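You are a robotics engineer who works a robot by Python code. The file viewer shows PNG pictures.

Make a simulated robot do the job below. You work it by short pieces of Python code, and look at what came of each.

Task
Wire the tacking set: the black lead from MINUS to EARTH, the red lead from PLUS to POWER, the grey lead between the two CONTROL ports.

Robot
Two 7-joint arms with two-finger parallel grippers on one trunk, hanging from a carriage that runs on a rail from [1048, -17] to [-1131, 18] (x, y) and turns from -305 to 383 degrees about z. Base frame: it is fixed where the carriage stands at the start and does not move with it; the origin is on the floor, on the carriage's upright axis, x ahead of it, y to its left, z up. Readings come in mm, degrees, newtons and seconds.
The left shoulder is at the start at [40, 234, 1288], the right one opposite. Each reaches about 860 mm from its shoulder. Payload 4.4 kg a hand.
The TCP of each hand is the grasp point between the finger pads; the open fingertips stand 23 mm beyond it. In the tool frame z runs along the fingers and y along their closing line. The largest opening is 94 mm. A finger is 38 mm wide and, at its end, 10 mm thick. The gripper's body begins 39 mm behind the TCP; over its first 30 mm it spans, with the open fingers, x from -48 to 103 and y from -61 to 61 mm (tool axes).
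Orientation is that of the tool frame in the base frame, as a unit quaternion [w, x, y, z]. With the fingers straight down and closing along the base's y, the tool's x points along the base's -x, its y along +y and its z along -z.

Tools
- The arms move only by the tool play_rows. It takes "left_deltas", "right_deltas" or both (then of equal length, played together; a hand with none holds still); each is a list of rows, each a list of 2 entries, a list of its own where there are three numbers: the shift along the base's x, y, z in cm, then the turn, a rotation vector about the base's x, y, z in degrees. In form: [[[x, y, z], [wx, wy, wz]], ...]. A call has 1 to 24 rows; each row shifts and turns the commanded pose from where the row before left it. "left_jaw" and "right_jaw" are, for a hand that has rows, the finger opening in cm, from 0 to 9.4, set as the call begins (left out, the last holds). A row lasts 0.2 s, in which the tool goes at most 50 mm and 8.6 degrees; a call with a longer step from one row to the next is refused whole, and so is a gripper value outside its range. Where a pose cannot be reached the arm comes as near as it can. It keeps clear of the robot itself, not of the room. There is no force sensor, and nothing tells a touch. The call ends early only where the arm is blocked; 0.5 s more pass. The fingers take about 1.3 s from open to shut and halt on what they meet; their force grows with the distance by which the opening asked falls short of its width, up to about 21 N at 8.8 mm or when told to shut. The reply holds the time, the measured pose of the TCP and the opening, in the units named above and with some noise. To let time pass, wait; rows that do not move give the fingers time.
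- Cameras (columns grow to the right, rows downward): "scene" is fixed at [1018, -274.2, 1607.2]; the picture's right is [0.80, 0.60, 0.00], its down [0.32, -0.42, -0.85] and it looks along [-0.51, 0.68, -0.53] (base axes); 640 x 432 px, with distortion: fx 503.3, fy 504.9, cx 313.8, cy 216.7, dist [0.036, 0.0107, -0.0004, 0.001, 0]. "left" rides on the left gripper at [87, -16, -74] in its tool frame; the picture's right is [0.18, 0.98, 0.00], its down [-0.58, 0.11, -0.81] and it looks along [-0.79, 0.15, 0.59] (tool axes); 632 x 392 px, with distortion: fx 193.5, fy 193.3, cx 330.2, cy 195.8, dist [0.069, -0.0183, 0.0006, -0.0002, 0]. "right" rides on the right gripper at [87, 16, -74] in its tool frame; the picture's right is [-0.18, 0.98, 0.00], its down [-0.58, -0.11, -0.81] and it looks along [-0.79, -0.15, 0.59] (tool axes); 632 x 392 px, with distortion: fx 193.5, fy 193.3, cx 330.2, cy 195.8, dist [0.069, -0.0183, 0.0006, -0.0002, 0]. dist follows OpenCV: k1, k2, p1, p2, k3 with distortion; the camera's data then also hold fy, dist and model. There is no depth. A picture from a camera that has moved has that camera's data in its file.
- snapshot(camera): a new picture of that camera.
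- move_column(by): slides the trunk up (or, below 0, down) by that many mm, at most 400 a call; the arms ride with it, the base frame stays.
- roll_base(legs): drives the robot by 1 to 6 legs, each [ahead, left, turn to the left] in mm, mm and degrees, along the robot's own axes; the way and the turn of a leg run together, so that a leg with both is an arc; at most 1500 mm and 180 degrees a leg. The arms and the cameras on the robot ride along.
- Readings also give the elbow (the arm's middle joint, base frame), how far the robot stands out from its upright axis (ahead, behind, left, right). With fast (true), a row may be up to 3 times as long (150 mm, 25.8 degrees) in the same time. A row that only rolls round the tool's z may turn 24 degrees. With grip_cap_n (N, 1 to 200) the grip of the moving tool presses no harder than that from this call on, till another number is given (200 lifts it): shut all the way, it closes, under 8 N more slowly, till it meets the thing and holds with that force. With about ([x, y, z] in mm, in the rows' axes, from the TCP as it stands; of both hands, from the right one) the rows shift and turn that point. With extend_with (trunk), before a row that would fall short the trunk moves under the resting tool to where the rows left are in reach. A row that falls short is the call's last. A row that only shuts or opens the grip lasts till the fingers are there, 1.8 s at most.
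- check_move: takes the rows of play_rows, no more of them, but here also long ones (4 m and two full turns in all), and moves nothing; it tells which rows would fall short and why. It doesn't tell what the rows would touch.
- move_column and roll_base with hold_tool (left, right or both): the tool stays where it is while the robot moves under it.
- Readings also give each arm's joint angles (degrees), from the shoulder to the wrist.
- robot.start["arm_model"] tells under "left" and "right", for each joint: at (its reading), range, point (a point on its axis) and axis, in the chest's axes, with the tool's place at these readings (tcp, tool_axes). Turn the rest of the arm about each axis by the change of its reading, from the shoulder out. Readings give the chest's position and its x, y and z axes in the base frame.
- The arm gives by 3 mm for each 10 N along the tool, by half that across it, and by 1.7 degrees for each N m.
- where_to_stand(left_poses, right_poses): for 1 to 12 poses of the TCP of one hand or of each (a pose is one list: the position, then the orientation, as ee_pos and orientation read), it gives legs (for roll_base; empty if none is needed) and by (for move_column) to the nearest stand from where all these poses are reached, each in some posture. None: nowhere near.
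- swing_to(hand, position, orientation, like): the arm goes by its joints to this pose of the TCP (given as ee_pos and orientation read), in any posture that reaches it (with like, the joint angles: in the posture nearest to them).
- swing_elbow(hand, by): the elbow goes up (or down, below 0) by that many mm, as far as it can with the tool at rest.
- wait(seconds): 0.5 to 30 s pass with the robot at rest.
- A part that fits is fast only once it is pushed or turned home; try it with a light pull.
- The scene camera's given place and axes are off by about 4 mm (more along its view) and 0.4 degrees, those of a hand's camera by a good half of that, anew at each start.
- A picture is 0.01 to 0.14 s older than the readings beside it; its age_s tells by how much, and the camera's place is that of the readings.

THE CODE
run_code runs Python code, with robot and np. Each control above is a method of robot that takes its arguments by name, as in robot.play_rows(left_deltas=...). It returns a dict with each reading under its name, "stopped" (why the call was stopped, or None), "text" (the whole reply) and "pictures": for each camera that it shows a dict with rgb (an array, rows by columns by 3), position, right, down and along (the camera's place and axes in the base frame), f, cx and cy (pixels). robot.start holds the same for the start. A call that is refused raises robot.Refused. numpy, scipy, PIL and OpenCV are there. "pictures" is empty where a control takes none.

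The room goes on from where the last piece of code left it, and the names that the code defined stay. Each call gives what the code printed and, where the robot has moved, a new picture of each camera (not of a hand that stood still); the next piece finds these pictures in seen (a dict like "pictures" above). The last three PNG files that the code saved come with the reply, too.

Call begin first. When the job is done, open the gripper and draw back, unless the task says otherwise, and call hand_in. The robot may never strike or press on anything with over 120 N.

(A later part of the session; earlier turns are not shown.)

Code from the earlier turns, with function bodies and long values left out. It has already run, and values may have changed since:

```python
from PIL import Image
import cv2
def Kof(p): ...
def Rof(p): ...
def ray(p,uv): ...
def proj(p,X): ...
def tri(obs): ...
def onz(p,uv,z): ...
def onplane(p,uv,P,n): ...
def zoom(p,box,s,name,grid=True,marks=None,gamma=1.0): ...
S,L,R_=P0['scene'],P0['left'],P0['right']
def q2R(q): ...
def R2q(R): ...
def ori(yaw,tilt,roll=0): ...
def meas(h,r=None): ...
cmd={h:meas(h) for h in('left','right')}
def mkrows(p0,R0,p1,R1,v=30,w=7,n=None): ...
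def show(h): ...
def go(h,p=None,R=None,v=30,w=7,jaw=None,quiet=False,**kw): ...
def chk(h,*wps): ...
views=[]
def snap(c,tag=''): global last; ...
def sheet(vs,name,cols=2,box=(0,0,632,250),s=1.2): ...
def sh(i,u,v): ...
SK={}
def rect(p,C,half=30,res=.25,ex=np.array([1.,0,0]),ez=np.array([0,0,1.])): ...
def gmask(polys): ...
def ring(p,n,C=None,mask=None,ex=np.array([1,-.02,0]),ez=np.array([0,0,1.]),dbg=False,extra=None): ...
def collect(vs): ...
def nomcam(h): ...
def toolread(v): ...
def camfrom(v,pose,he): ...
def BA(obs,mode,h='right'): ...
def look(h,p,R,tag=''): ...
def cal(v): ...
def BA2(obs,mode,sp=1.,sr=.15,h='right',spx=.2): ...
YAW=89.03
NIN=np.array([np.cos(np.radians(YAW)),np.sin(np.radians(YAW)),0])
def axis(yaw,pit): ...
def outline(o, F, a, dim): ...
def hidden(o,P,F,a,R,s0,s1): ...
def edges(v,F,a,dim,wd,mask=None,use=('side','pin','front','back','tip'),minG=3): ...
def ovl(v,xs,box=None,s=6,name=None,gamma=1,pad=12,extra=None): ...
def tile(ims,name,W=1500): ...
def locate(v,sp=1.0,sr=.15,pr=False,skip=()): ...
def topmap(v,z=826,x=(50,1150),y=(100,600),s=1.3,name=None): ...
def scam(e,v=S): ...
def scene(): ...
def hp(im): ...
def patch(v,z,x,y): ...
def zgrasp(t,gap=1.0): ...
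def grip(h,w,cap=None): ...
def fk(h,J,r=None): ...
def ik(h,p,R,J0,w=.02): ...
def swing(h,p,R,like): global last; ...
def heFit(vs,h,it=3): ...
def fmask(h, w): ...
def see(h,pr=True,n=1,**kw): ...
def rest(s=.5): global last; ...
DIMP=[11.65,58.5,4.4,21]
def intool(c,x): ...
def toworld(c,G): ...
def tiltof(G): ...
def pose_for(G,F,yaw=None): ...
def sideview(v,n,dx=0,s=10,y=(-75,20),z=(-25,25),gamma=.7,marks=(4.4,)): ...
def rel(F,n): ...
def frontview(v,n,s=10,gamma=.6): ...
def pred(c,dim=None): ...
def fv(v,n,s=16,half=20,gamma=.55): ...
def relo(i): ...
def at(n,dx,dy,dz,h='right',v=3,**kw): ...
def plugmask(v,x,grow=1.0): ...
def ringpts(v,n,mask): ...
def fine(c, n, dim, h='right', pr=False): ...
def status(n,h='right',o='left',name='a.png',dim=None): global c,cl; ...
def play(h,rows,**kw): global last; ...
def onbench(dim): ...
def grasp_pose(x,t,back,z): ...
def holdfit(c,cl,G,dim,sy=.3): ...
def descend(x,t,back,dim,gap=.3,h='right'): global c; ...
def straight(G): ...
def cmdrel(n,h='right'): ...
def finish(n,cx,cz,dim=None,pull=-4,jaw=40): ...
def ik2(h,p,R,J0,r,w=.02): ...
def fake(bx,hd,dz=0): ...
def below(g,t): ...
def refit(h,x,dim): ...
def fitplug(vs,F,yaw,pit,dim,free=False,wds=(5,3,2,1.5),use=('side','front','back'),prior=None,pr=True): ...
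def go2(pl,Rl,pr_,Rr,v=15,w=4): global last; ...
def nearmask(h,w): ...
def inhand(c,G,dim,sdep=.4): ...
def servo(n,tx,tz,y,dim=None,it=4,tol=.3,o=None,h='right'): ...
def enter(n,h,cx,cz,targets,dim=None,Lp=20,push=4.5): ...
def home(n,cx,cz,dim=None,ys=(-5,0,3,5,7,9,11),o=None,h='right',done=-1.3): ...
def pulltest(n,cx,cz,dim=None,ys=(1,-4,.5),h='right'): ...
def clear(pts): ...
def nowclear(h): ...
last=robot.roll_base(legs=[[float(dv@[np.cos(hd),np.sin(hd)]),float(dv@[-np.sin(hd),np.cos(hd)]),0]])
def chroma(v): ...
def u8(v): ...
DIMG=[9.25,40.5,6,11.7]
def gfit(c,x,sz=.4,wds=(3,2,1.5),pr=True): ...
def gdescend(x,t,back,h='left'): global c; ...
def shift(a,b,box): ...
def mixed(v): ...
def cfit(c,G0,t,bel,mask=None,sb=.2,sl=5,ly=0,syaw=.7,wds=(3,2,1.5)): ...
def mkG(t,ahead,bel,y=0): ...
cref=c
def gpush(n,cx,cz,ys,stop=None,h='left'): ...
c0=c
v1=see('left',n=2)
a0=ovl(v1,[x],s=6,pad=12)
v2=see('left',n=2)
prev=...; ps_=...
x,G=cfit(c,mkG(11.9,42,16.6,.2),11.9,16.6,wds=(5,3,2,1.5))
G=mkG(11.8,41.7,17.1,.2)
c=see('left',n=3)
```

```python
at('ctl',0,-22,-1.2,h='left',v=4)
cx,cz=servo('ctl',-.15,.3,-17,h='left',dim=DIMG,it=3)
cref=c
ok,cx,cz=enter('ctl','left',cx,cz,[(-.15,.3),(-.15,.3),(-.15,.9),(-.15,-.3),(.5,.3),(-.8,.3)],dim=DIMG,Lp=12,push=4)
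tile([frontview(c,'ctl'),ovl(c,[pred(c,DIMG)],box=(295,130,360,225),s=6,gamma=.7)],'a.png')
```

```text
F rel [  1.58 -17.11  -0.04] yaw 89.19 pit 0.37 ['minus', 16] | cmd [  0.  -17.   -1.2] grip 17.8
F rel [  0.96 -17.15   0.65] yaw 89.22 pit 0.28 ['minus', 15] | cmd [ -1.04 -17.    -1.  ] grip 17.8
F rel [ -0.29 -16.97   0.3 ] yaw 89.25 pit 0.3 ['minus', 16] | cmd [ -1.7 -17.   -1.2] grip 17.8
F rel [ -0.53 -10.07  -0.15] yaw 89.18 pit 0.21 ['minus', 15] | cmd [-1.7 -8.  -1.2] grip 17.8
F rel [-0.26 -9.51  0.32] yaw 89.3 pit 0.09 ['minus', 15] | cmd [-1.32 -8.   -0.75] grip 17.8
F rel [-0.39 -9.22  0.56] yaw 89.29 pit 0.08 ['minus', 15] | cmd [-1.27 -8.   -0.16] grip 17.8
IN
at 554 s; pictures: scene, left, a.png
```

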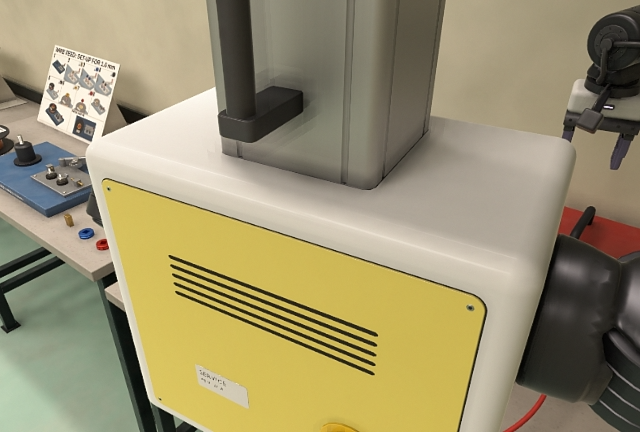

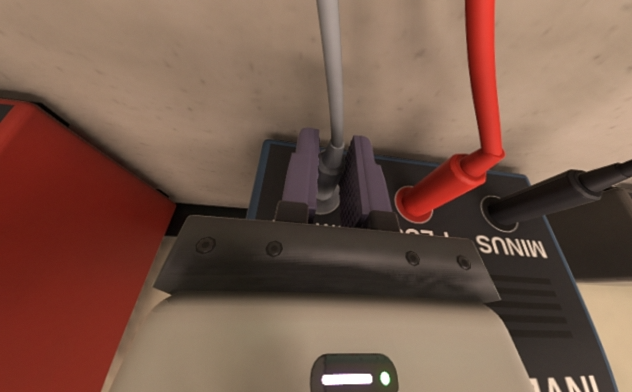

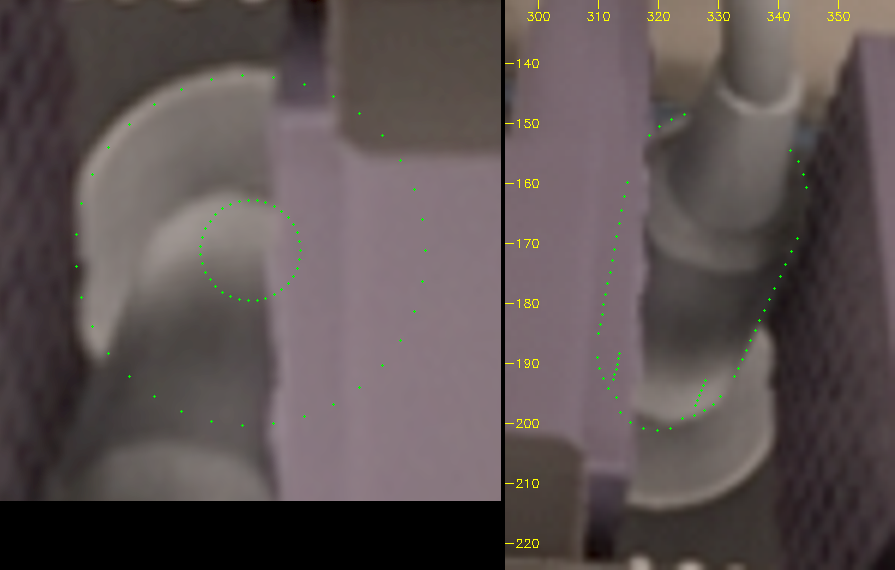

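```python
cref=c
d=gpush('ctl',cx+.1,cz-.3,(-6,-4,-2),stop=lambda y,d:y-d[1]>4)
if d[1]>-7.2:
    d=gpush('ctl',cx+.1,cz-.3,(0,2,4,6,8),stop=lambda y,d:d[1]>-.8)
```

```text
F rel [-0.25 -8.27  0.61] yaw 89.28 pit 0.12 ['minus', 15] | cmd [-1.17 -6.   -0.46] grip 17.8
   slip px [-0.02 -0.07]
F rel [-0.3  -6.75  0.65] yaw 89.27 pit 0.06 ['minus', 14] | cmd [-1.17 -4.   -0.46] grip 17.8
   slip px [ 0.02 -0.13]
F rel [-0.33 -5.85  0.61] yaw 89.19 pit -0.04 ['minus', 14] | cmd [-1.17 -2.   -0.46] grip 17.8
   slip px [ 0.03 -0.16]
F rel [-0.74 -4.56  0.32] yaw 89.21 pit -0.08 ['minus', 14] | cmd [-1.17  0.   -0.46] grip 17.8
   slip px [ 0.04 -0.04]
F rel [-0.59 -4.19  0.42] yaw 89.12 pit -0.15 ['minus', 14] | cmd [-1.17  2.   -0.46] grip 17.8
   slip px [ 0.05 -0.01]
F rel [-0.36 -3.7   0.61] yaw 89.11 pit -0.1 ['minus', 14] | cmd [-1.17  4.   -0.46] grip 17.8
   slip px [ 0.14 -0.04]
F rel [-0.7  -0.2   0.32] yaw 89.13 pit -0.11 ['minus', 'plus', 14] | cmd [-1.17  6.   -0.46] grip 17.8
   slip px [0.15 0.03]
at 562 s; pictures: scene, left, a.png
```

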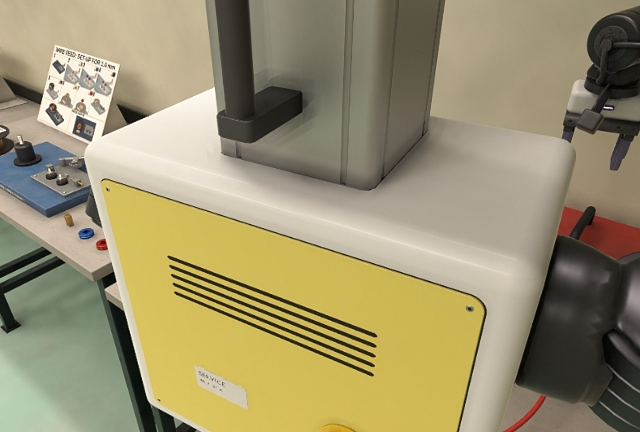

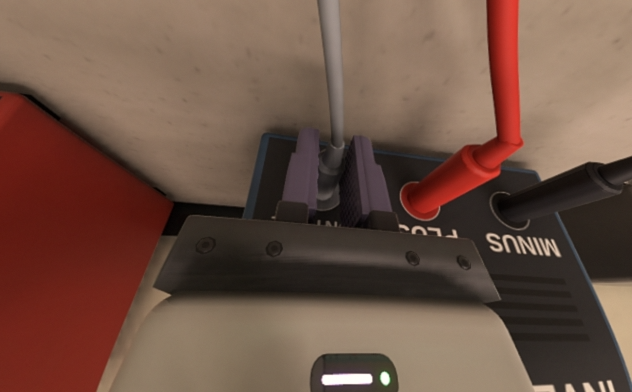

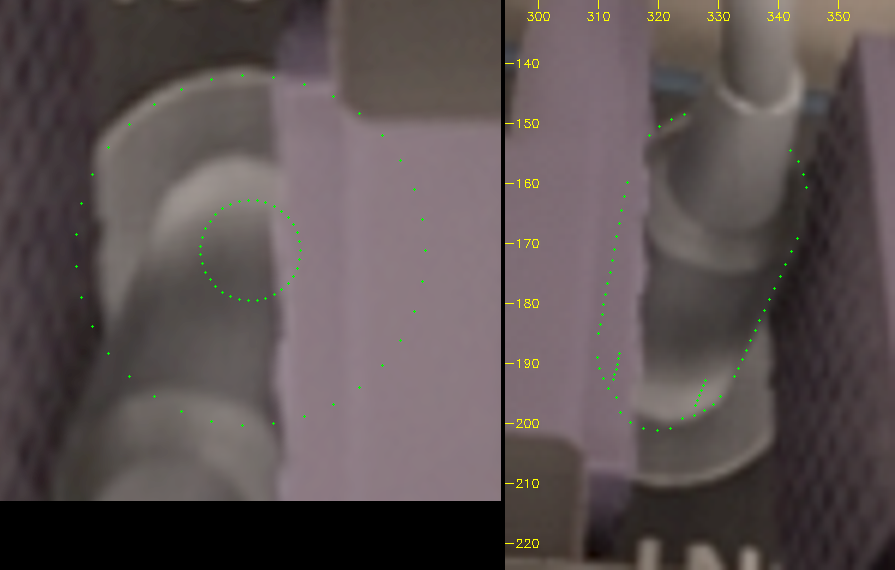

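```python
d=gpush('ctl',cx+.1,cz-.3,(8,.5,-3,0))
assert d[1]>-1.2
grip('left',34);go('left',cmd['left'][0]+[0,-16,45],v=8)
go('left',[680,430,970],ori(110,14),v=15,jaw=94)
go('left',[700,465,935],ori(160,30),v=12);nowclear('left')
rest();s1=see('left',n=3)
go('left',[740,420,970],ori(100,14),v=15)
go('left',[815,440,935],ori(25,30),v=12);nowclear('left')
rest();s2=see('left',n=3)
def sv(v,n,dim): 
    im=sideview(v,n,s=8,y=(-70,20),z=(-22,22),marks=(dim[0],),gamma=.8);cv2.putText(im,n,(5,340),0,.8,(255,255,0),2);return im
tile([sv(s1,'ctl',DIMG),sv(s2,'fctl',DIMG),sv(s1,'plus',DIMP),sv(s2,'pow',DIMP)],'a.png')
```

```text
F rel [-0.74  0.39  0.28] yaw 89.24 pit -0.09 ['minus', 'plus', 13] | cmd [-1.17  8.   -0.46] grip 17.8
   slip px [ 0.15 -0.02]
F rel [-0.62  0.29  0.33] yaw 89.16 pit 0.04 ['minus', 'plus', 14] | cmd [-1.17  0.5  -0.46] grip 17.8
   slip px [0.08 0.1 ]
F rel [-0.6   0.2   0.44] yaw 89.15 pit 0.12 ['minus', 'plus', 14] | cmd [-1.17 -3.   -0.46] grip 17.8
   slip px [ 0.04 -0.05]
F rel [-0.55  0.19  0.49] yaw 89.23 pit 0.02 ['minus', 'plus', 14] | cmd [-1.17  0.   -0.46] grip 17.8
   slip px [ 0.19 -0.11]
grip 33.8
left p [610.9 482.6 941.7] err [-1.02 -0.67 -0.23] rot [-0.03  0.17  0.09] grip 33.8 J [60.4, 34.3, -89.1, 94.9, 53.5, -70.2, 57.0] elb [372.0, 246.4, 1188.6] stop None
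left p [677.9 429.1 970.5] err [-2.1 -0.9  0.5] rot [ 0.09  0.12 -0.13] grip 94.0 J [57.9, 29.4, -87.3, 107.3, 45.2, -86.0, 90.8] elb [397.9, 253.7, 1165.8] stop None
left p [699.  463.3 934.8] err [-1.  -1.7 -0.2] rot [ 0.02  0.13 -0.03] grip 94.0 J [51.7, 13.6, -83.2, 87.2, 31.0, -106.2, 132.1] elb [494.9, 273.5, 1120.7] stop None
left [('wrist', 110), ('fore', 110), ('elbow', 276)]
267 tool [699.1  464.77 934.53] corr [ 0.54  1.89  0.52  0.04  0.01 -0.06] ['ctl'] cost 2.1
left p [739.9 417.7 971.3] err [-0.1 -2.3  1.3] rot [ 0.28 -0.15  0.11] grip 94.0 J [58.6, 22.4, -90.0, 106.4, 44.6, -85.9, 87.3] elb [441.5, 276.8, 1164.1] stop None
left p [814.8 439.3 936.6] err [-0.2 -0.7  1.6] rot [ 0.39  0.05 -0.14] grip 94.0 J [66.1, 19.3, -104.9, 96.4, 55.0, -42.1, 15.7] elb [456.2, 305.6, 1194.0] stop None
left [('wrist', 155), ('fore', 155), ('elbow', 280)]
268 tool [814.15 438.53 936.64] corr [-0.28  1.04  0.54  0.04 -0.    0.07] ['fctl', 'pow'] cost 1.1
at 581 s; pictures: scene, left, a.png
```

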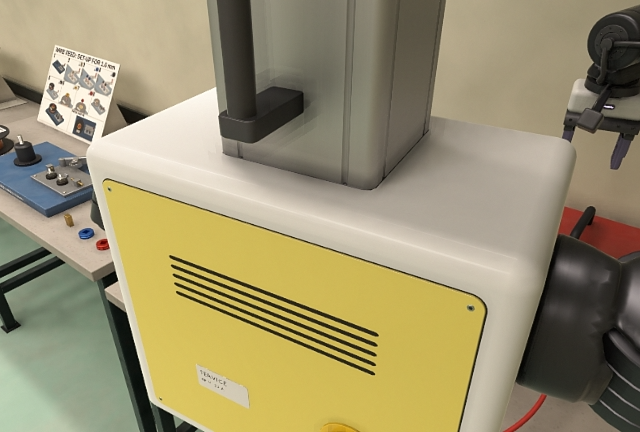

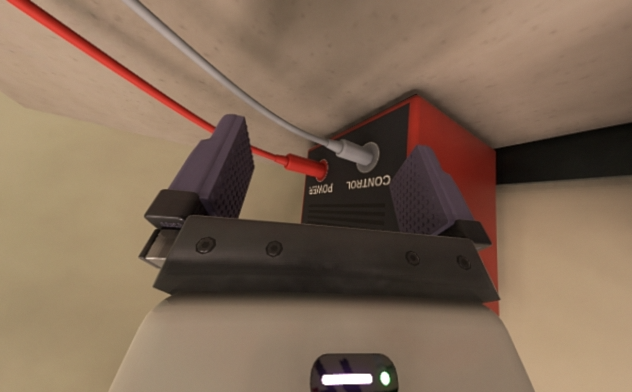

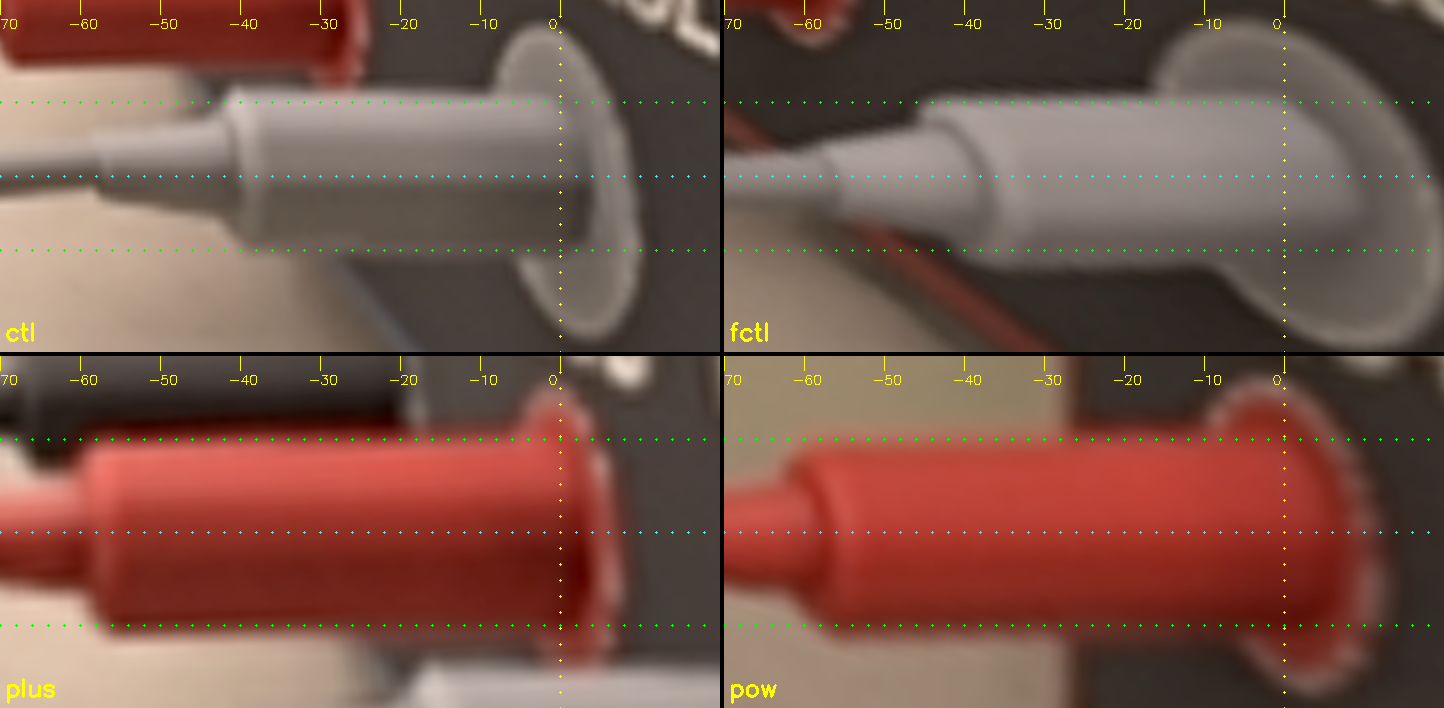

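```python
go('left',[790,400,1010],ori(70,14),v=15)
hd=np.radians(last['robot x, y, heading'][2]);dv=np.array([-370,6])
last=robot.roll_base(legs=[[float(dv@[np.cos(hd),np.sin(hd)]),float(dv@[-np.sin(hd),np.cos(hd)]),0]]);print(last['stopped']);rest();print(last['chest position'],last['left_ee_pos'])
for h in('left','right'): cmd[h]=meas(h)
chk('left',([360,450,950],ori(25,28)),([330,430,990],ori(90,14)),([300,460,950],ori(155,25)))
go('left',[370,455,950],ori(25,28),v=15);nowclear('left');rest();s3=see('left',n=3)
go('left',[330,430,990],ori(90,14),v=15)
go('left',[290,465,950],ori(155,25),v=15);nowclear('left');rest();s4=see('left',n=3)
def sv(v,n,dim,g=.6): 
    im=sideview(v,n,s=8,y=(-70,20),z=(-22,22),marks=(dim[0],),gamma=g);cv2.putText(im,n,(5,340),0,.8,(255,255,0),2);return im
tile([sv(s3,'minus',DIMP),sv(s4,'earth',DIMP),ovl(s3,[np.r_[SK['minus'],YAW,0,DIMP]],s=7,pad=10,gamma=.6),ovl(s4,[np.r_[SK['earth'],YAW,0,DIMP]],s=7,pad=10,gamma=.6)],'a.png')
```

```text
left p [ 790.   399.6 1011.7] err [-0.  -0.4  1.7] rot [ 0.13  0.09 -0.27] grip 94.0 J [67.5, 18.9, -96.0, 111.3, 52.2, -80.3, 67.4] elb [457.6, 311.1, 1204.8] stop None
None
[465.3, -7.8, 1347.0] [419.1, 403.8, 1010.8]
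every row is in reach
left p [371.4 452.7 950. ] err [ 1.4 -2.3  0. ] rot [-0.04 -0.11  0.1 ] grip 94.0 J [68.6, 28.2, -104.1, 99.5, 63.3, -42.5, 5.6] elb [28.4, 285.2, 1214.0] stop None
left [('wrist', 153), ('fore', 153), ('elbow', 469)]
269 tool [371.36 454.62 950.64] corr [ 0.84 -0.27  0.18 -0.   -0.05  0.06] ['minus', 'plus', 'ctl', 'fctl'] cost 1.0
left p [331.  429.2 989.4] err [ 1.  -0.8 -0.6] rot [-0.11 -0.44  0.27] grip 94.0 J [64.0, 29.0, -92.9, 110.0, 49.7, -79.8, 76.4] elb [28.1, 276.5, 1197.6] stop None
left p [290.4 463.9 949.8] err [ 0.4 -1.1 -0.2] rot [ 0.39 -0.26  0.3 ] grip 94.0 J [55.5, 21.9, -85.8, 94.9, 37.9, -99.8, 129.3] elb [71.4, 271.8, 1148.1] stop None
left [('wrist', 122), ('fore', 122), ('elbow', 424)]
270 tool [289.97 465.56 949.74] corr [ 1.16  0.97 -0.95 -0.   -0.06 -0.06] ['earth'] cost 1.9
at 595 s; pictures: scene, right, left, a.png
```

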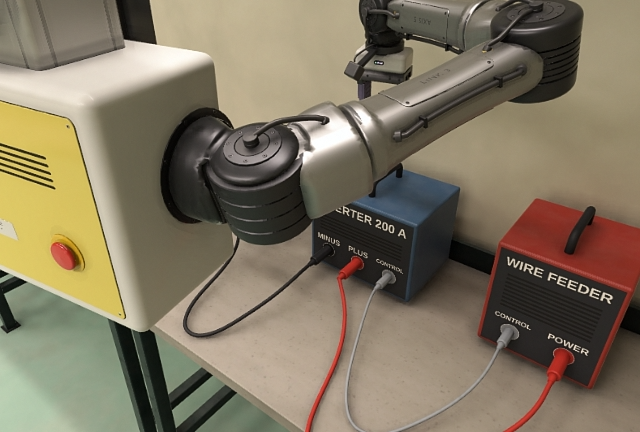

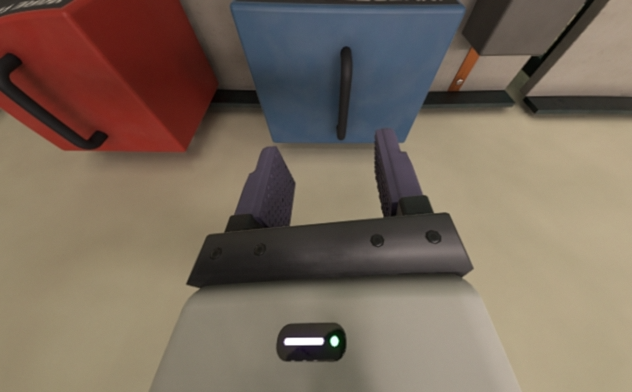

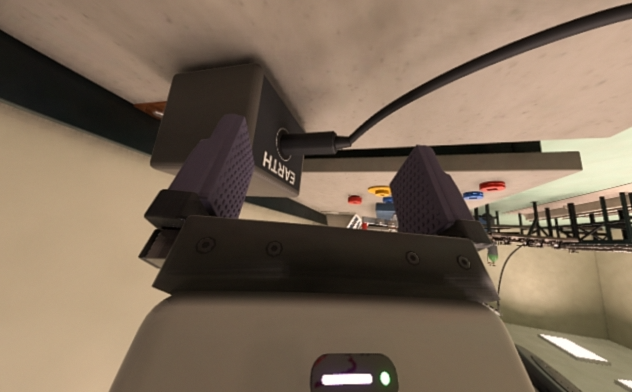

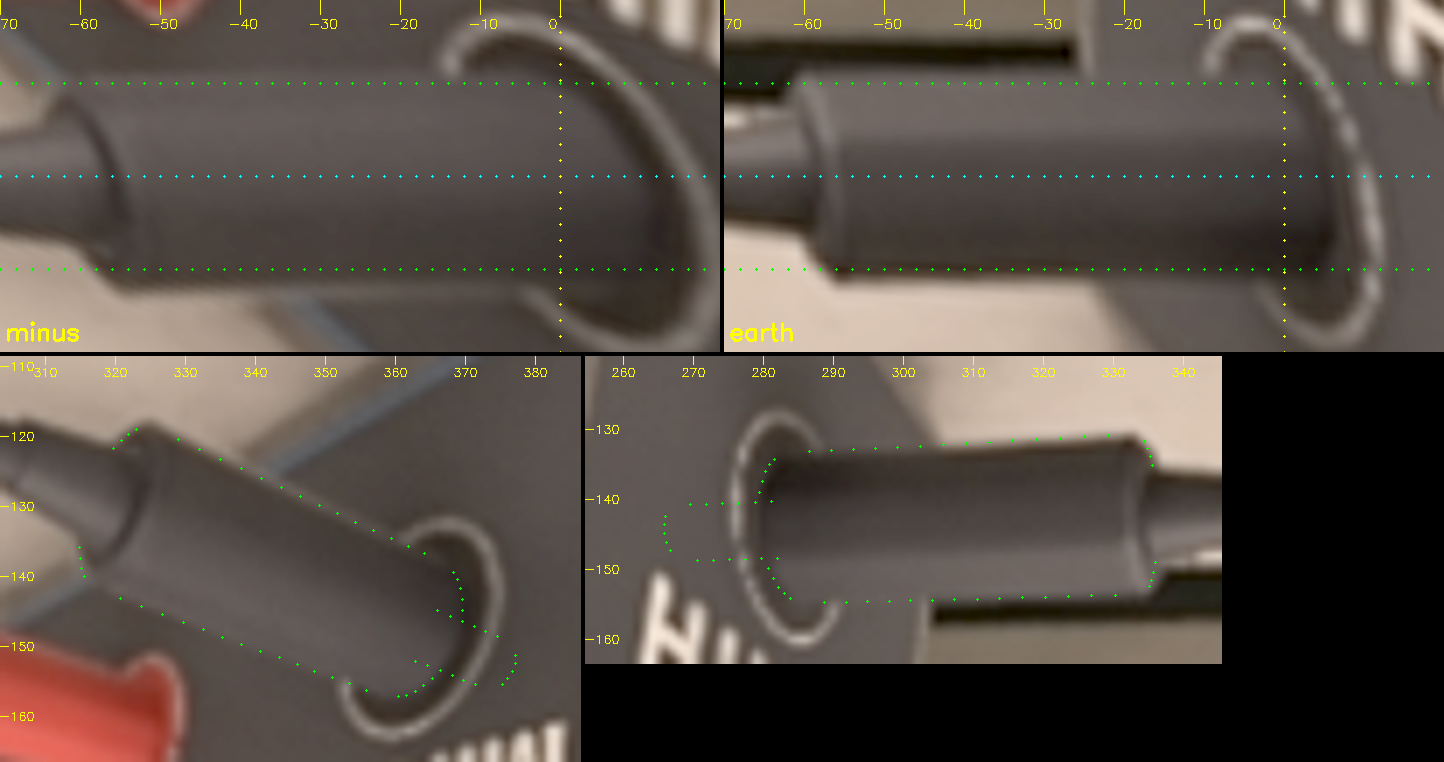

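```python
go('left',[330,400,1040],ori(100,10),v=20)
go('left',[440,330,1130],ori(80,-5),v=20)
grip('right',94)
rest(10)
vl=see('left',n=2);sc=scene()
print(last['text'])
d0=np.abs(sc['rgb'].astype(float)-S['rgb'].astype(float))
print('feeder shift px',shift(S,sc,(490,235,630,300)),'inverter',shift(S,sc,(405,215,465,290)))
zoom(sc,(170,190,640,432),3,'a.png',grid=False)
Image.fromarray(vl['rgb'][:260][::-1,::-1]).resize((1422,585),Image.BICUBIC).save('b.png')
```

```text
left p [ 329.9  400.5 1040. ] err [-0.1  0.5  0. ] rot [ 0.04 -0.32  0.23] grip 94.0 J [64.0, 29.8, -86.0, 117.3, 56.0, -91.4, 87.3] elb [22.6, 276.1, 1199.9] stop None
left p [ 440.3  329.8 1130.9] err [ 0.3 -0.2  0.9] rot [0.21 0.12 0.25] grip 94.0 J [73.8, 12.9, -84.3, 118.7, 81.9, -99.6, 86.2] elb [119.0, 342.1, 1248.0] stop None
grip 93.8
271 tool [ 441.54  331.23 1132.01] corr [ 0.01 -0.14 -0.59 -0.06  0.15 -0.01] ['minus', 'plus', 'fctl', 'pow'] cost 1.2
time: 611.3
left_ee_pos: [440.3, 329.9, 1130.7]
left_orientation: [-0.033, -0.644, 0.764, -0.027]
left_grip_width: 94.0
left_joint angles: [73.7, 12.9, -84.3, 118.7, 81.9, -99.6, 86.2]
left_elbow: [120.1, 340.3, 1249.1]
right_ee_pos: [552.5, 557.7, 1281.7]
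right_orientation: [-0.029, 0.769, -0.638, -0.031]
right_grip_width: 93.8
right_joint angles: [108.4, 37.9, -100.3, 99.4, -79.8, 86.5, -121.5]
right_elbow: [850.0, 395.8, 1444.2]
trunk travel left (down, up): [-485.0, 285.0]
robot x, y, heading: [467.7, -10.4, 99.0]
stands out: [587.0, 94.0, 354.0, 514.0]
chest position: [464.9, -6.5, 1346.9]
chest axes: [[-0.1549, 0.9879, 0.0], [-0.9879, -0.1549, 0.0], [0.0, 0.0, 1.0]]
feeder shift px [-0.01  0.01] inverter [0.48 0.63]
at 611 s; pictures: scene, right, left, a.png, b.png
```

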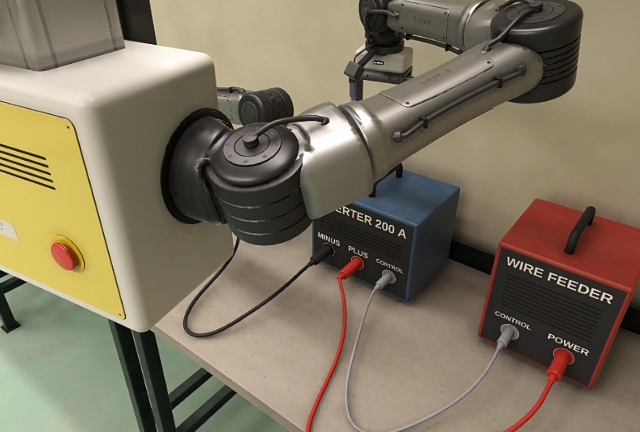

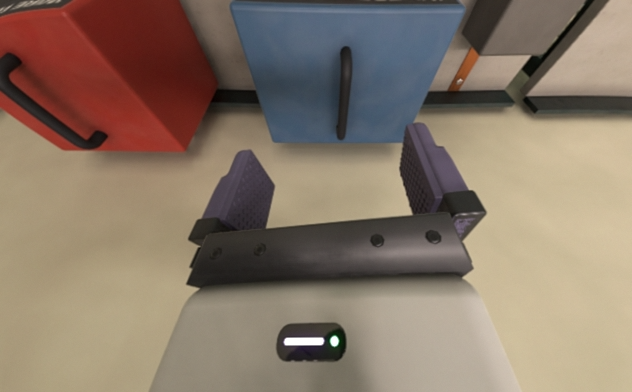

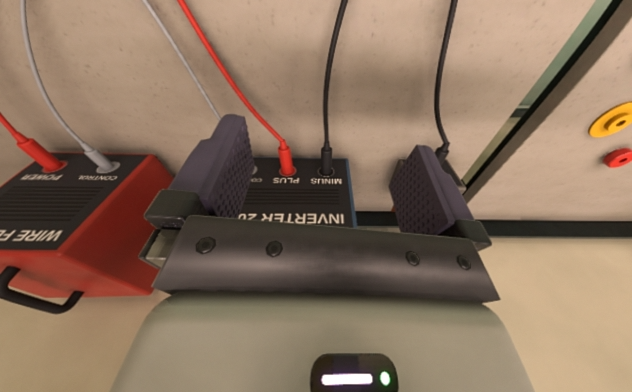

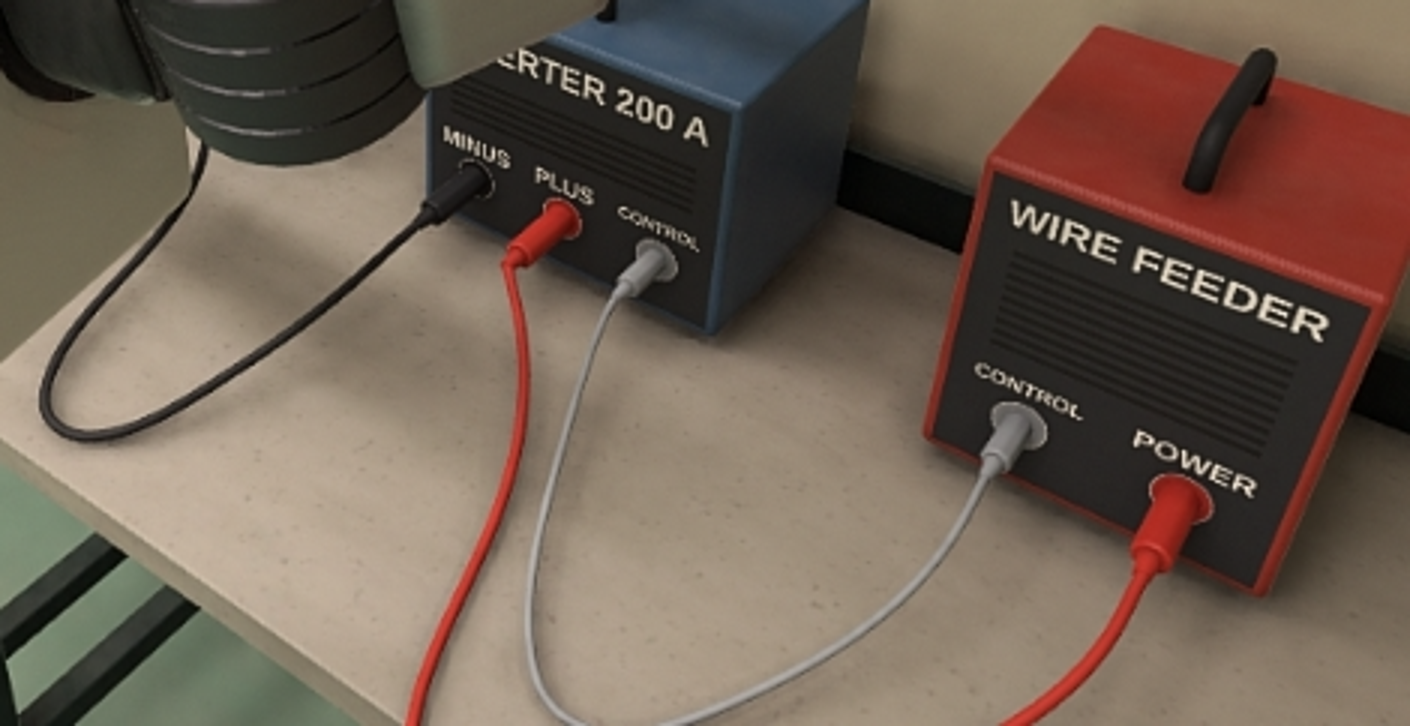

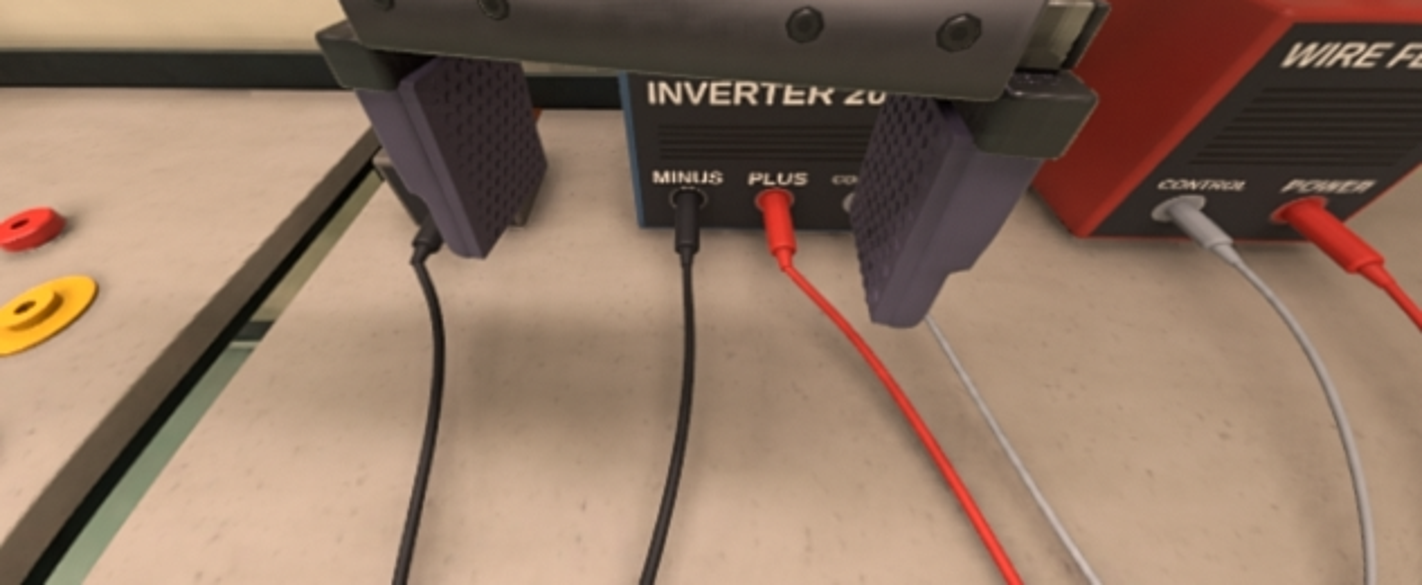

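Request:
hand_in()

```text
Handed in.
```

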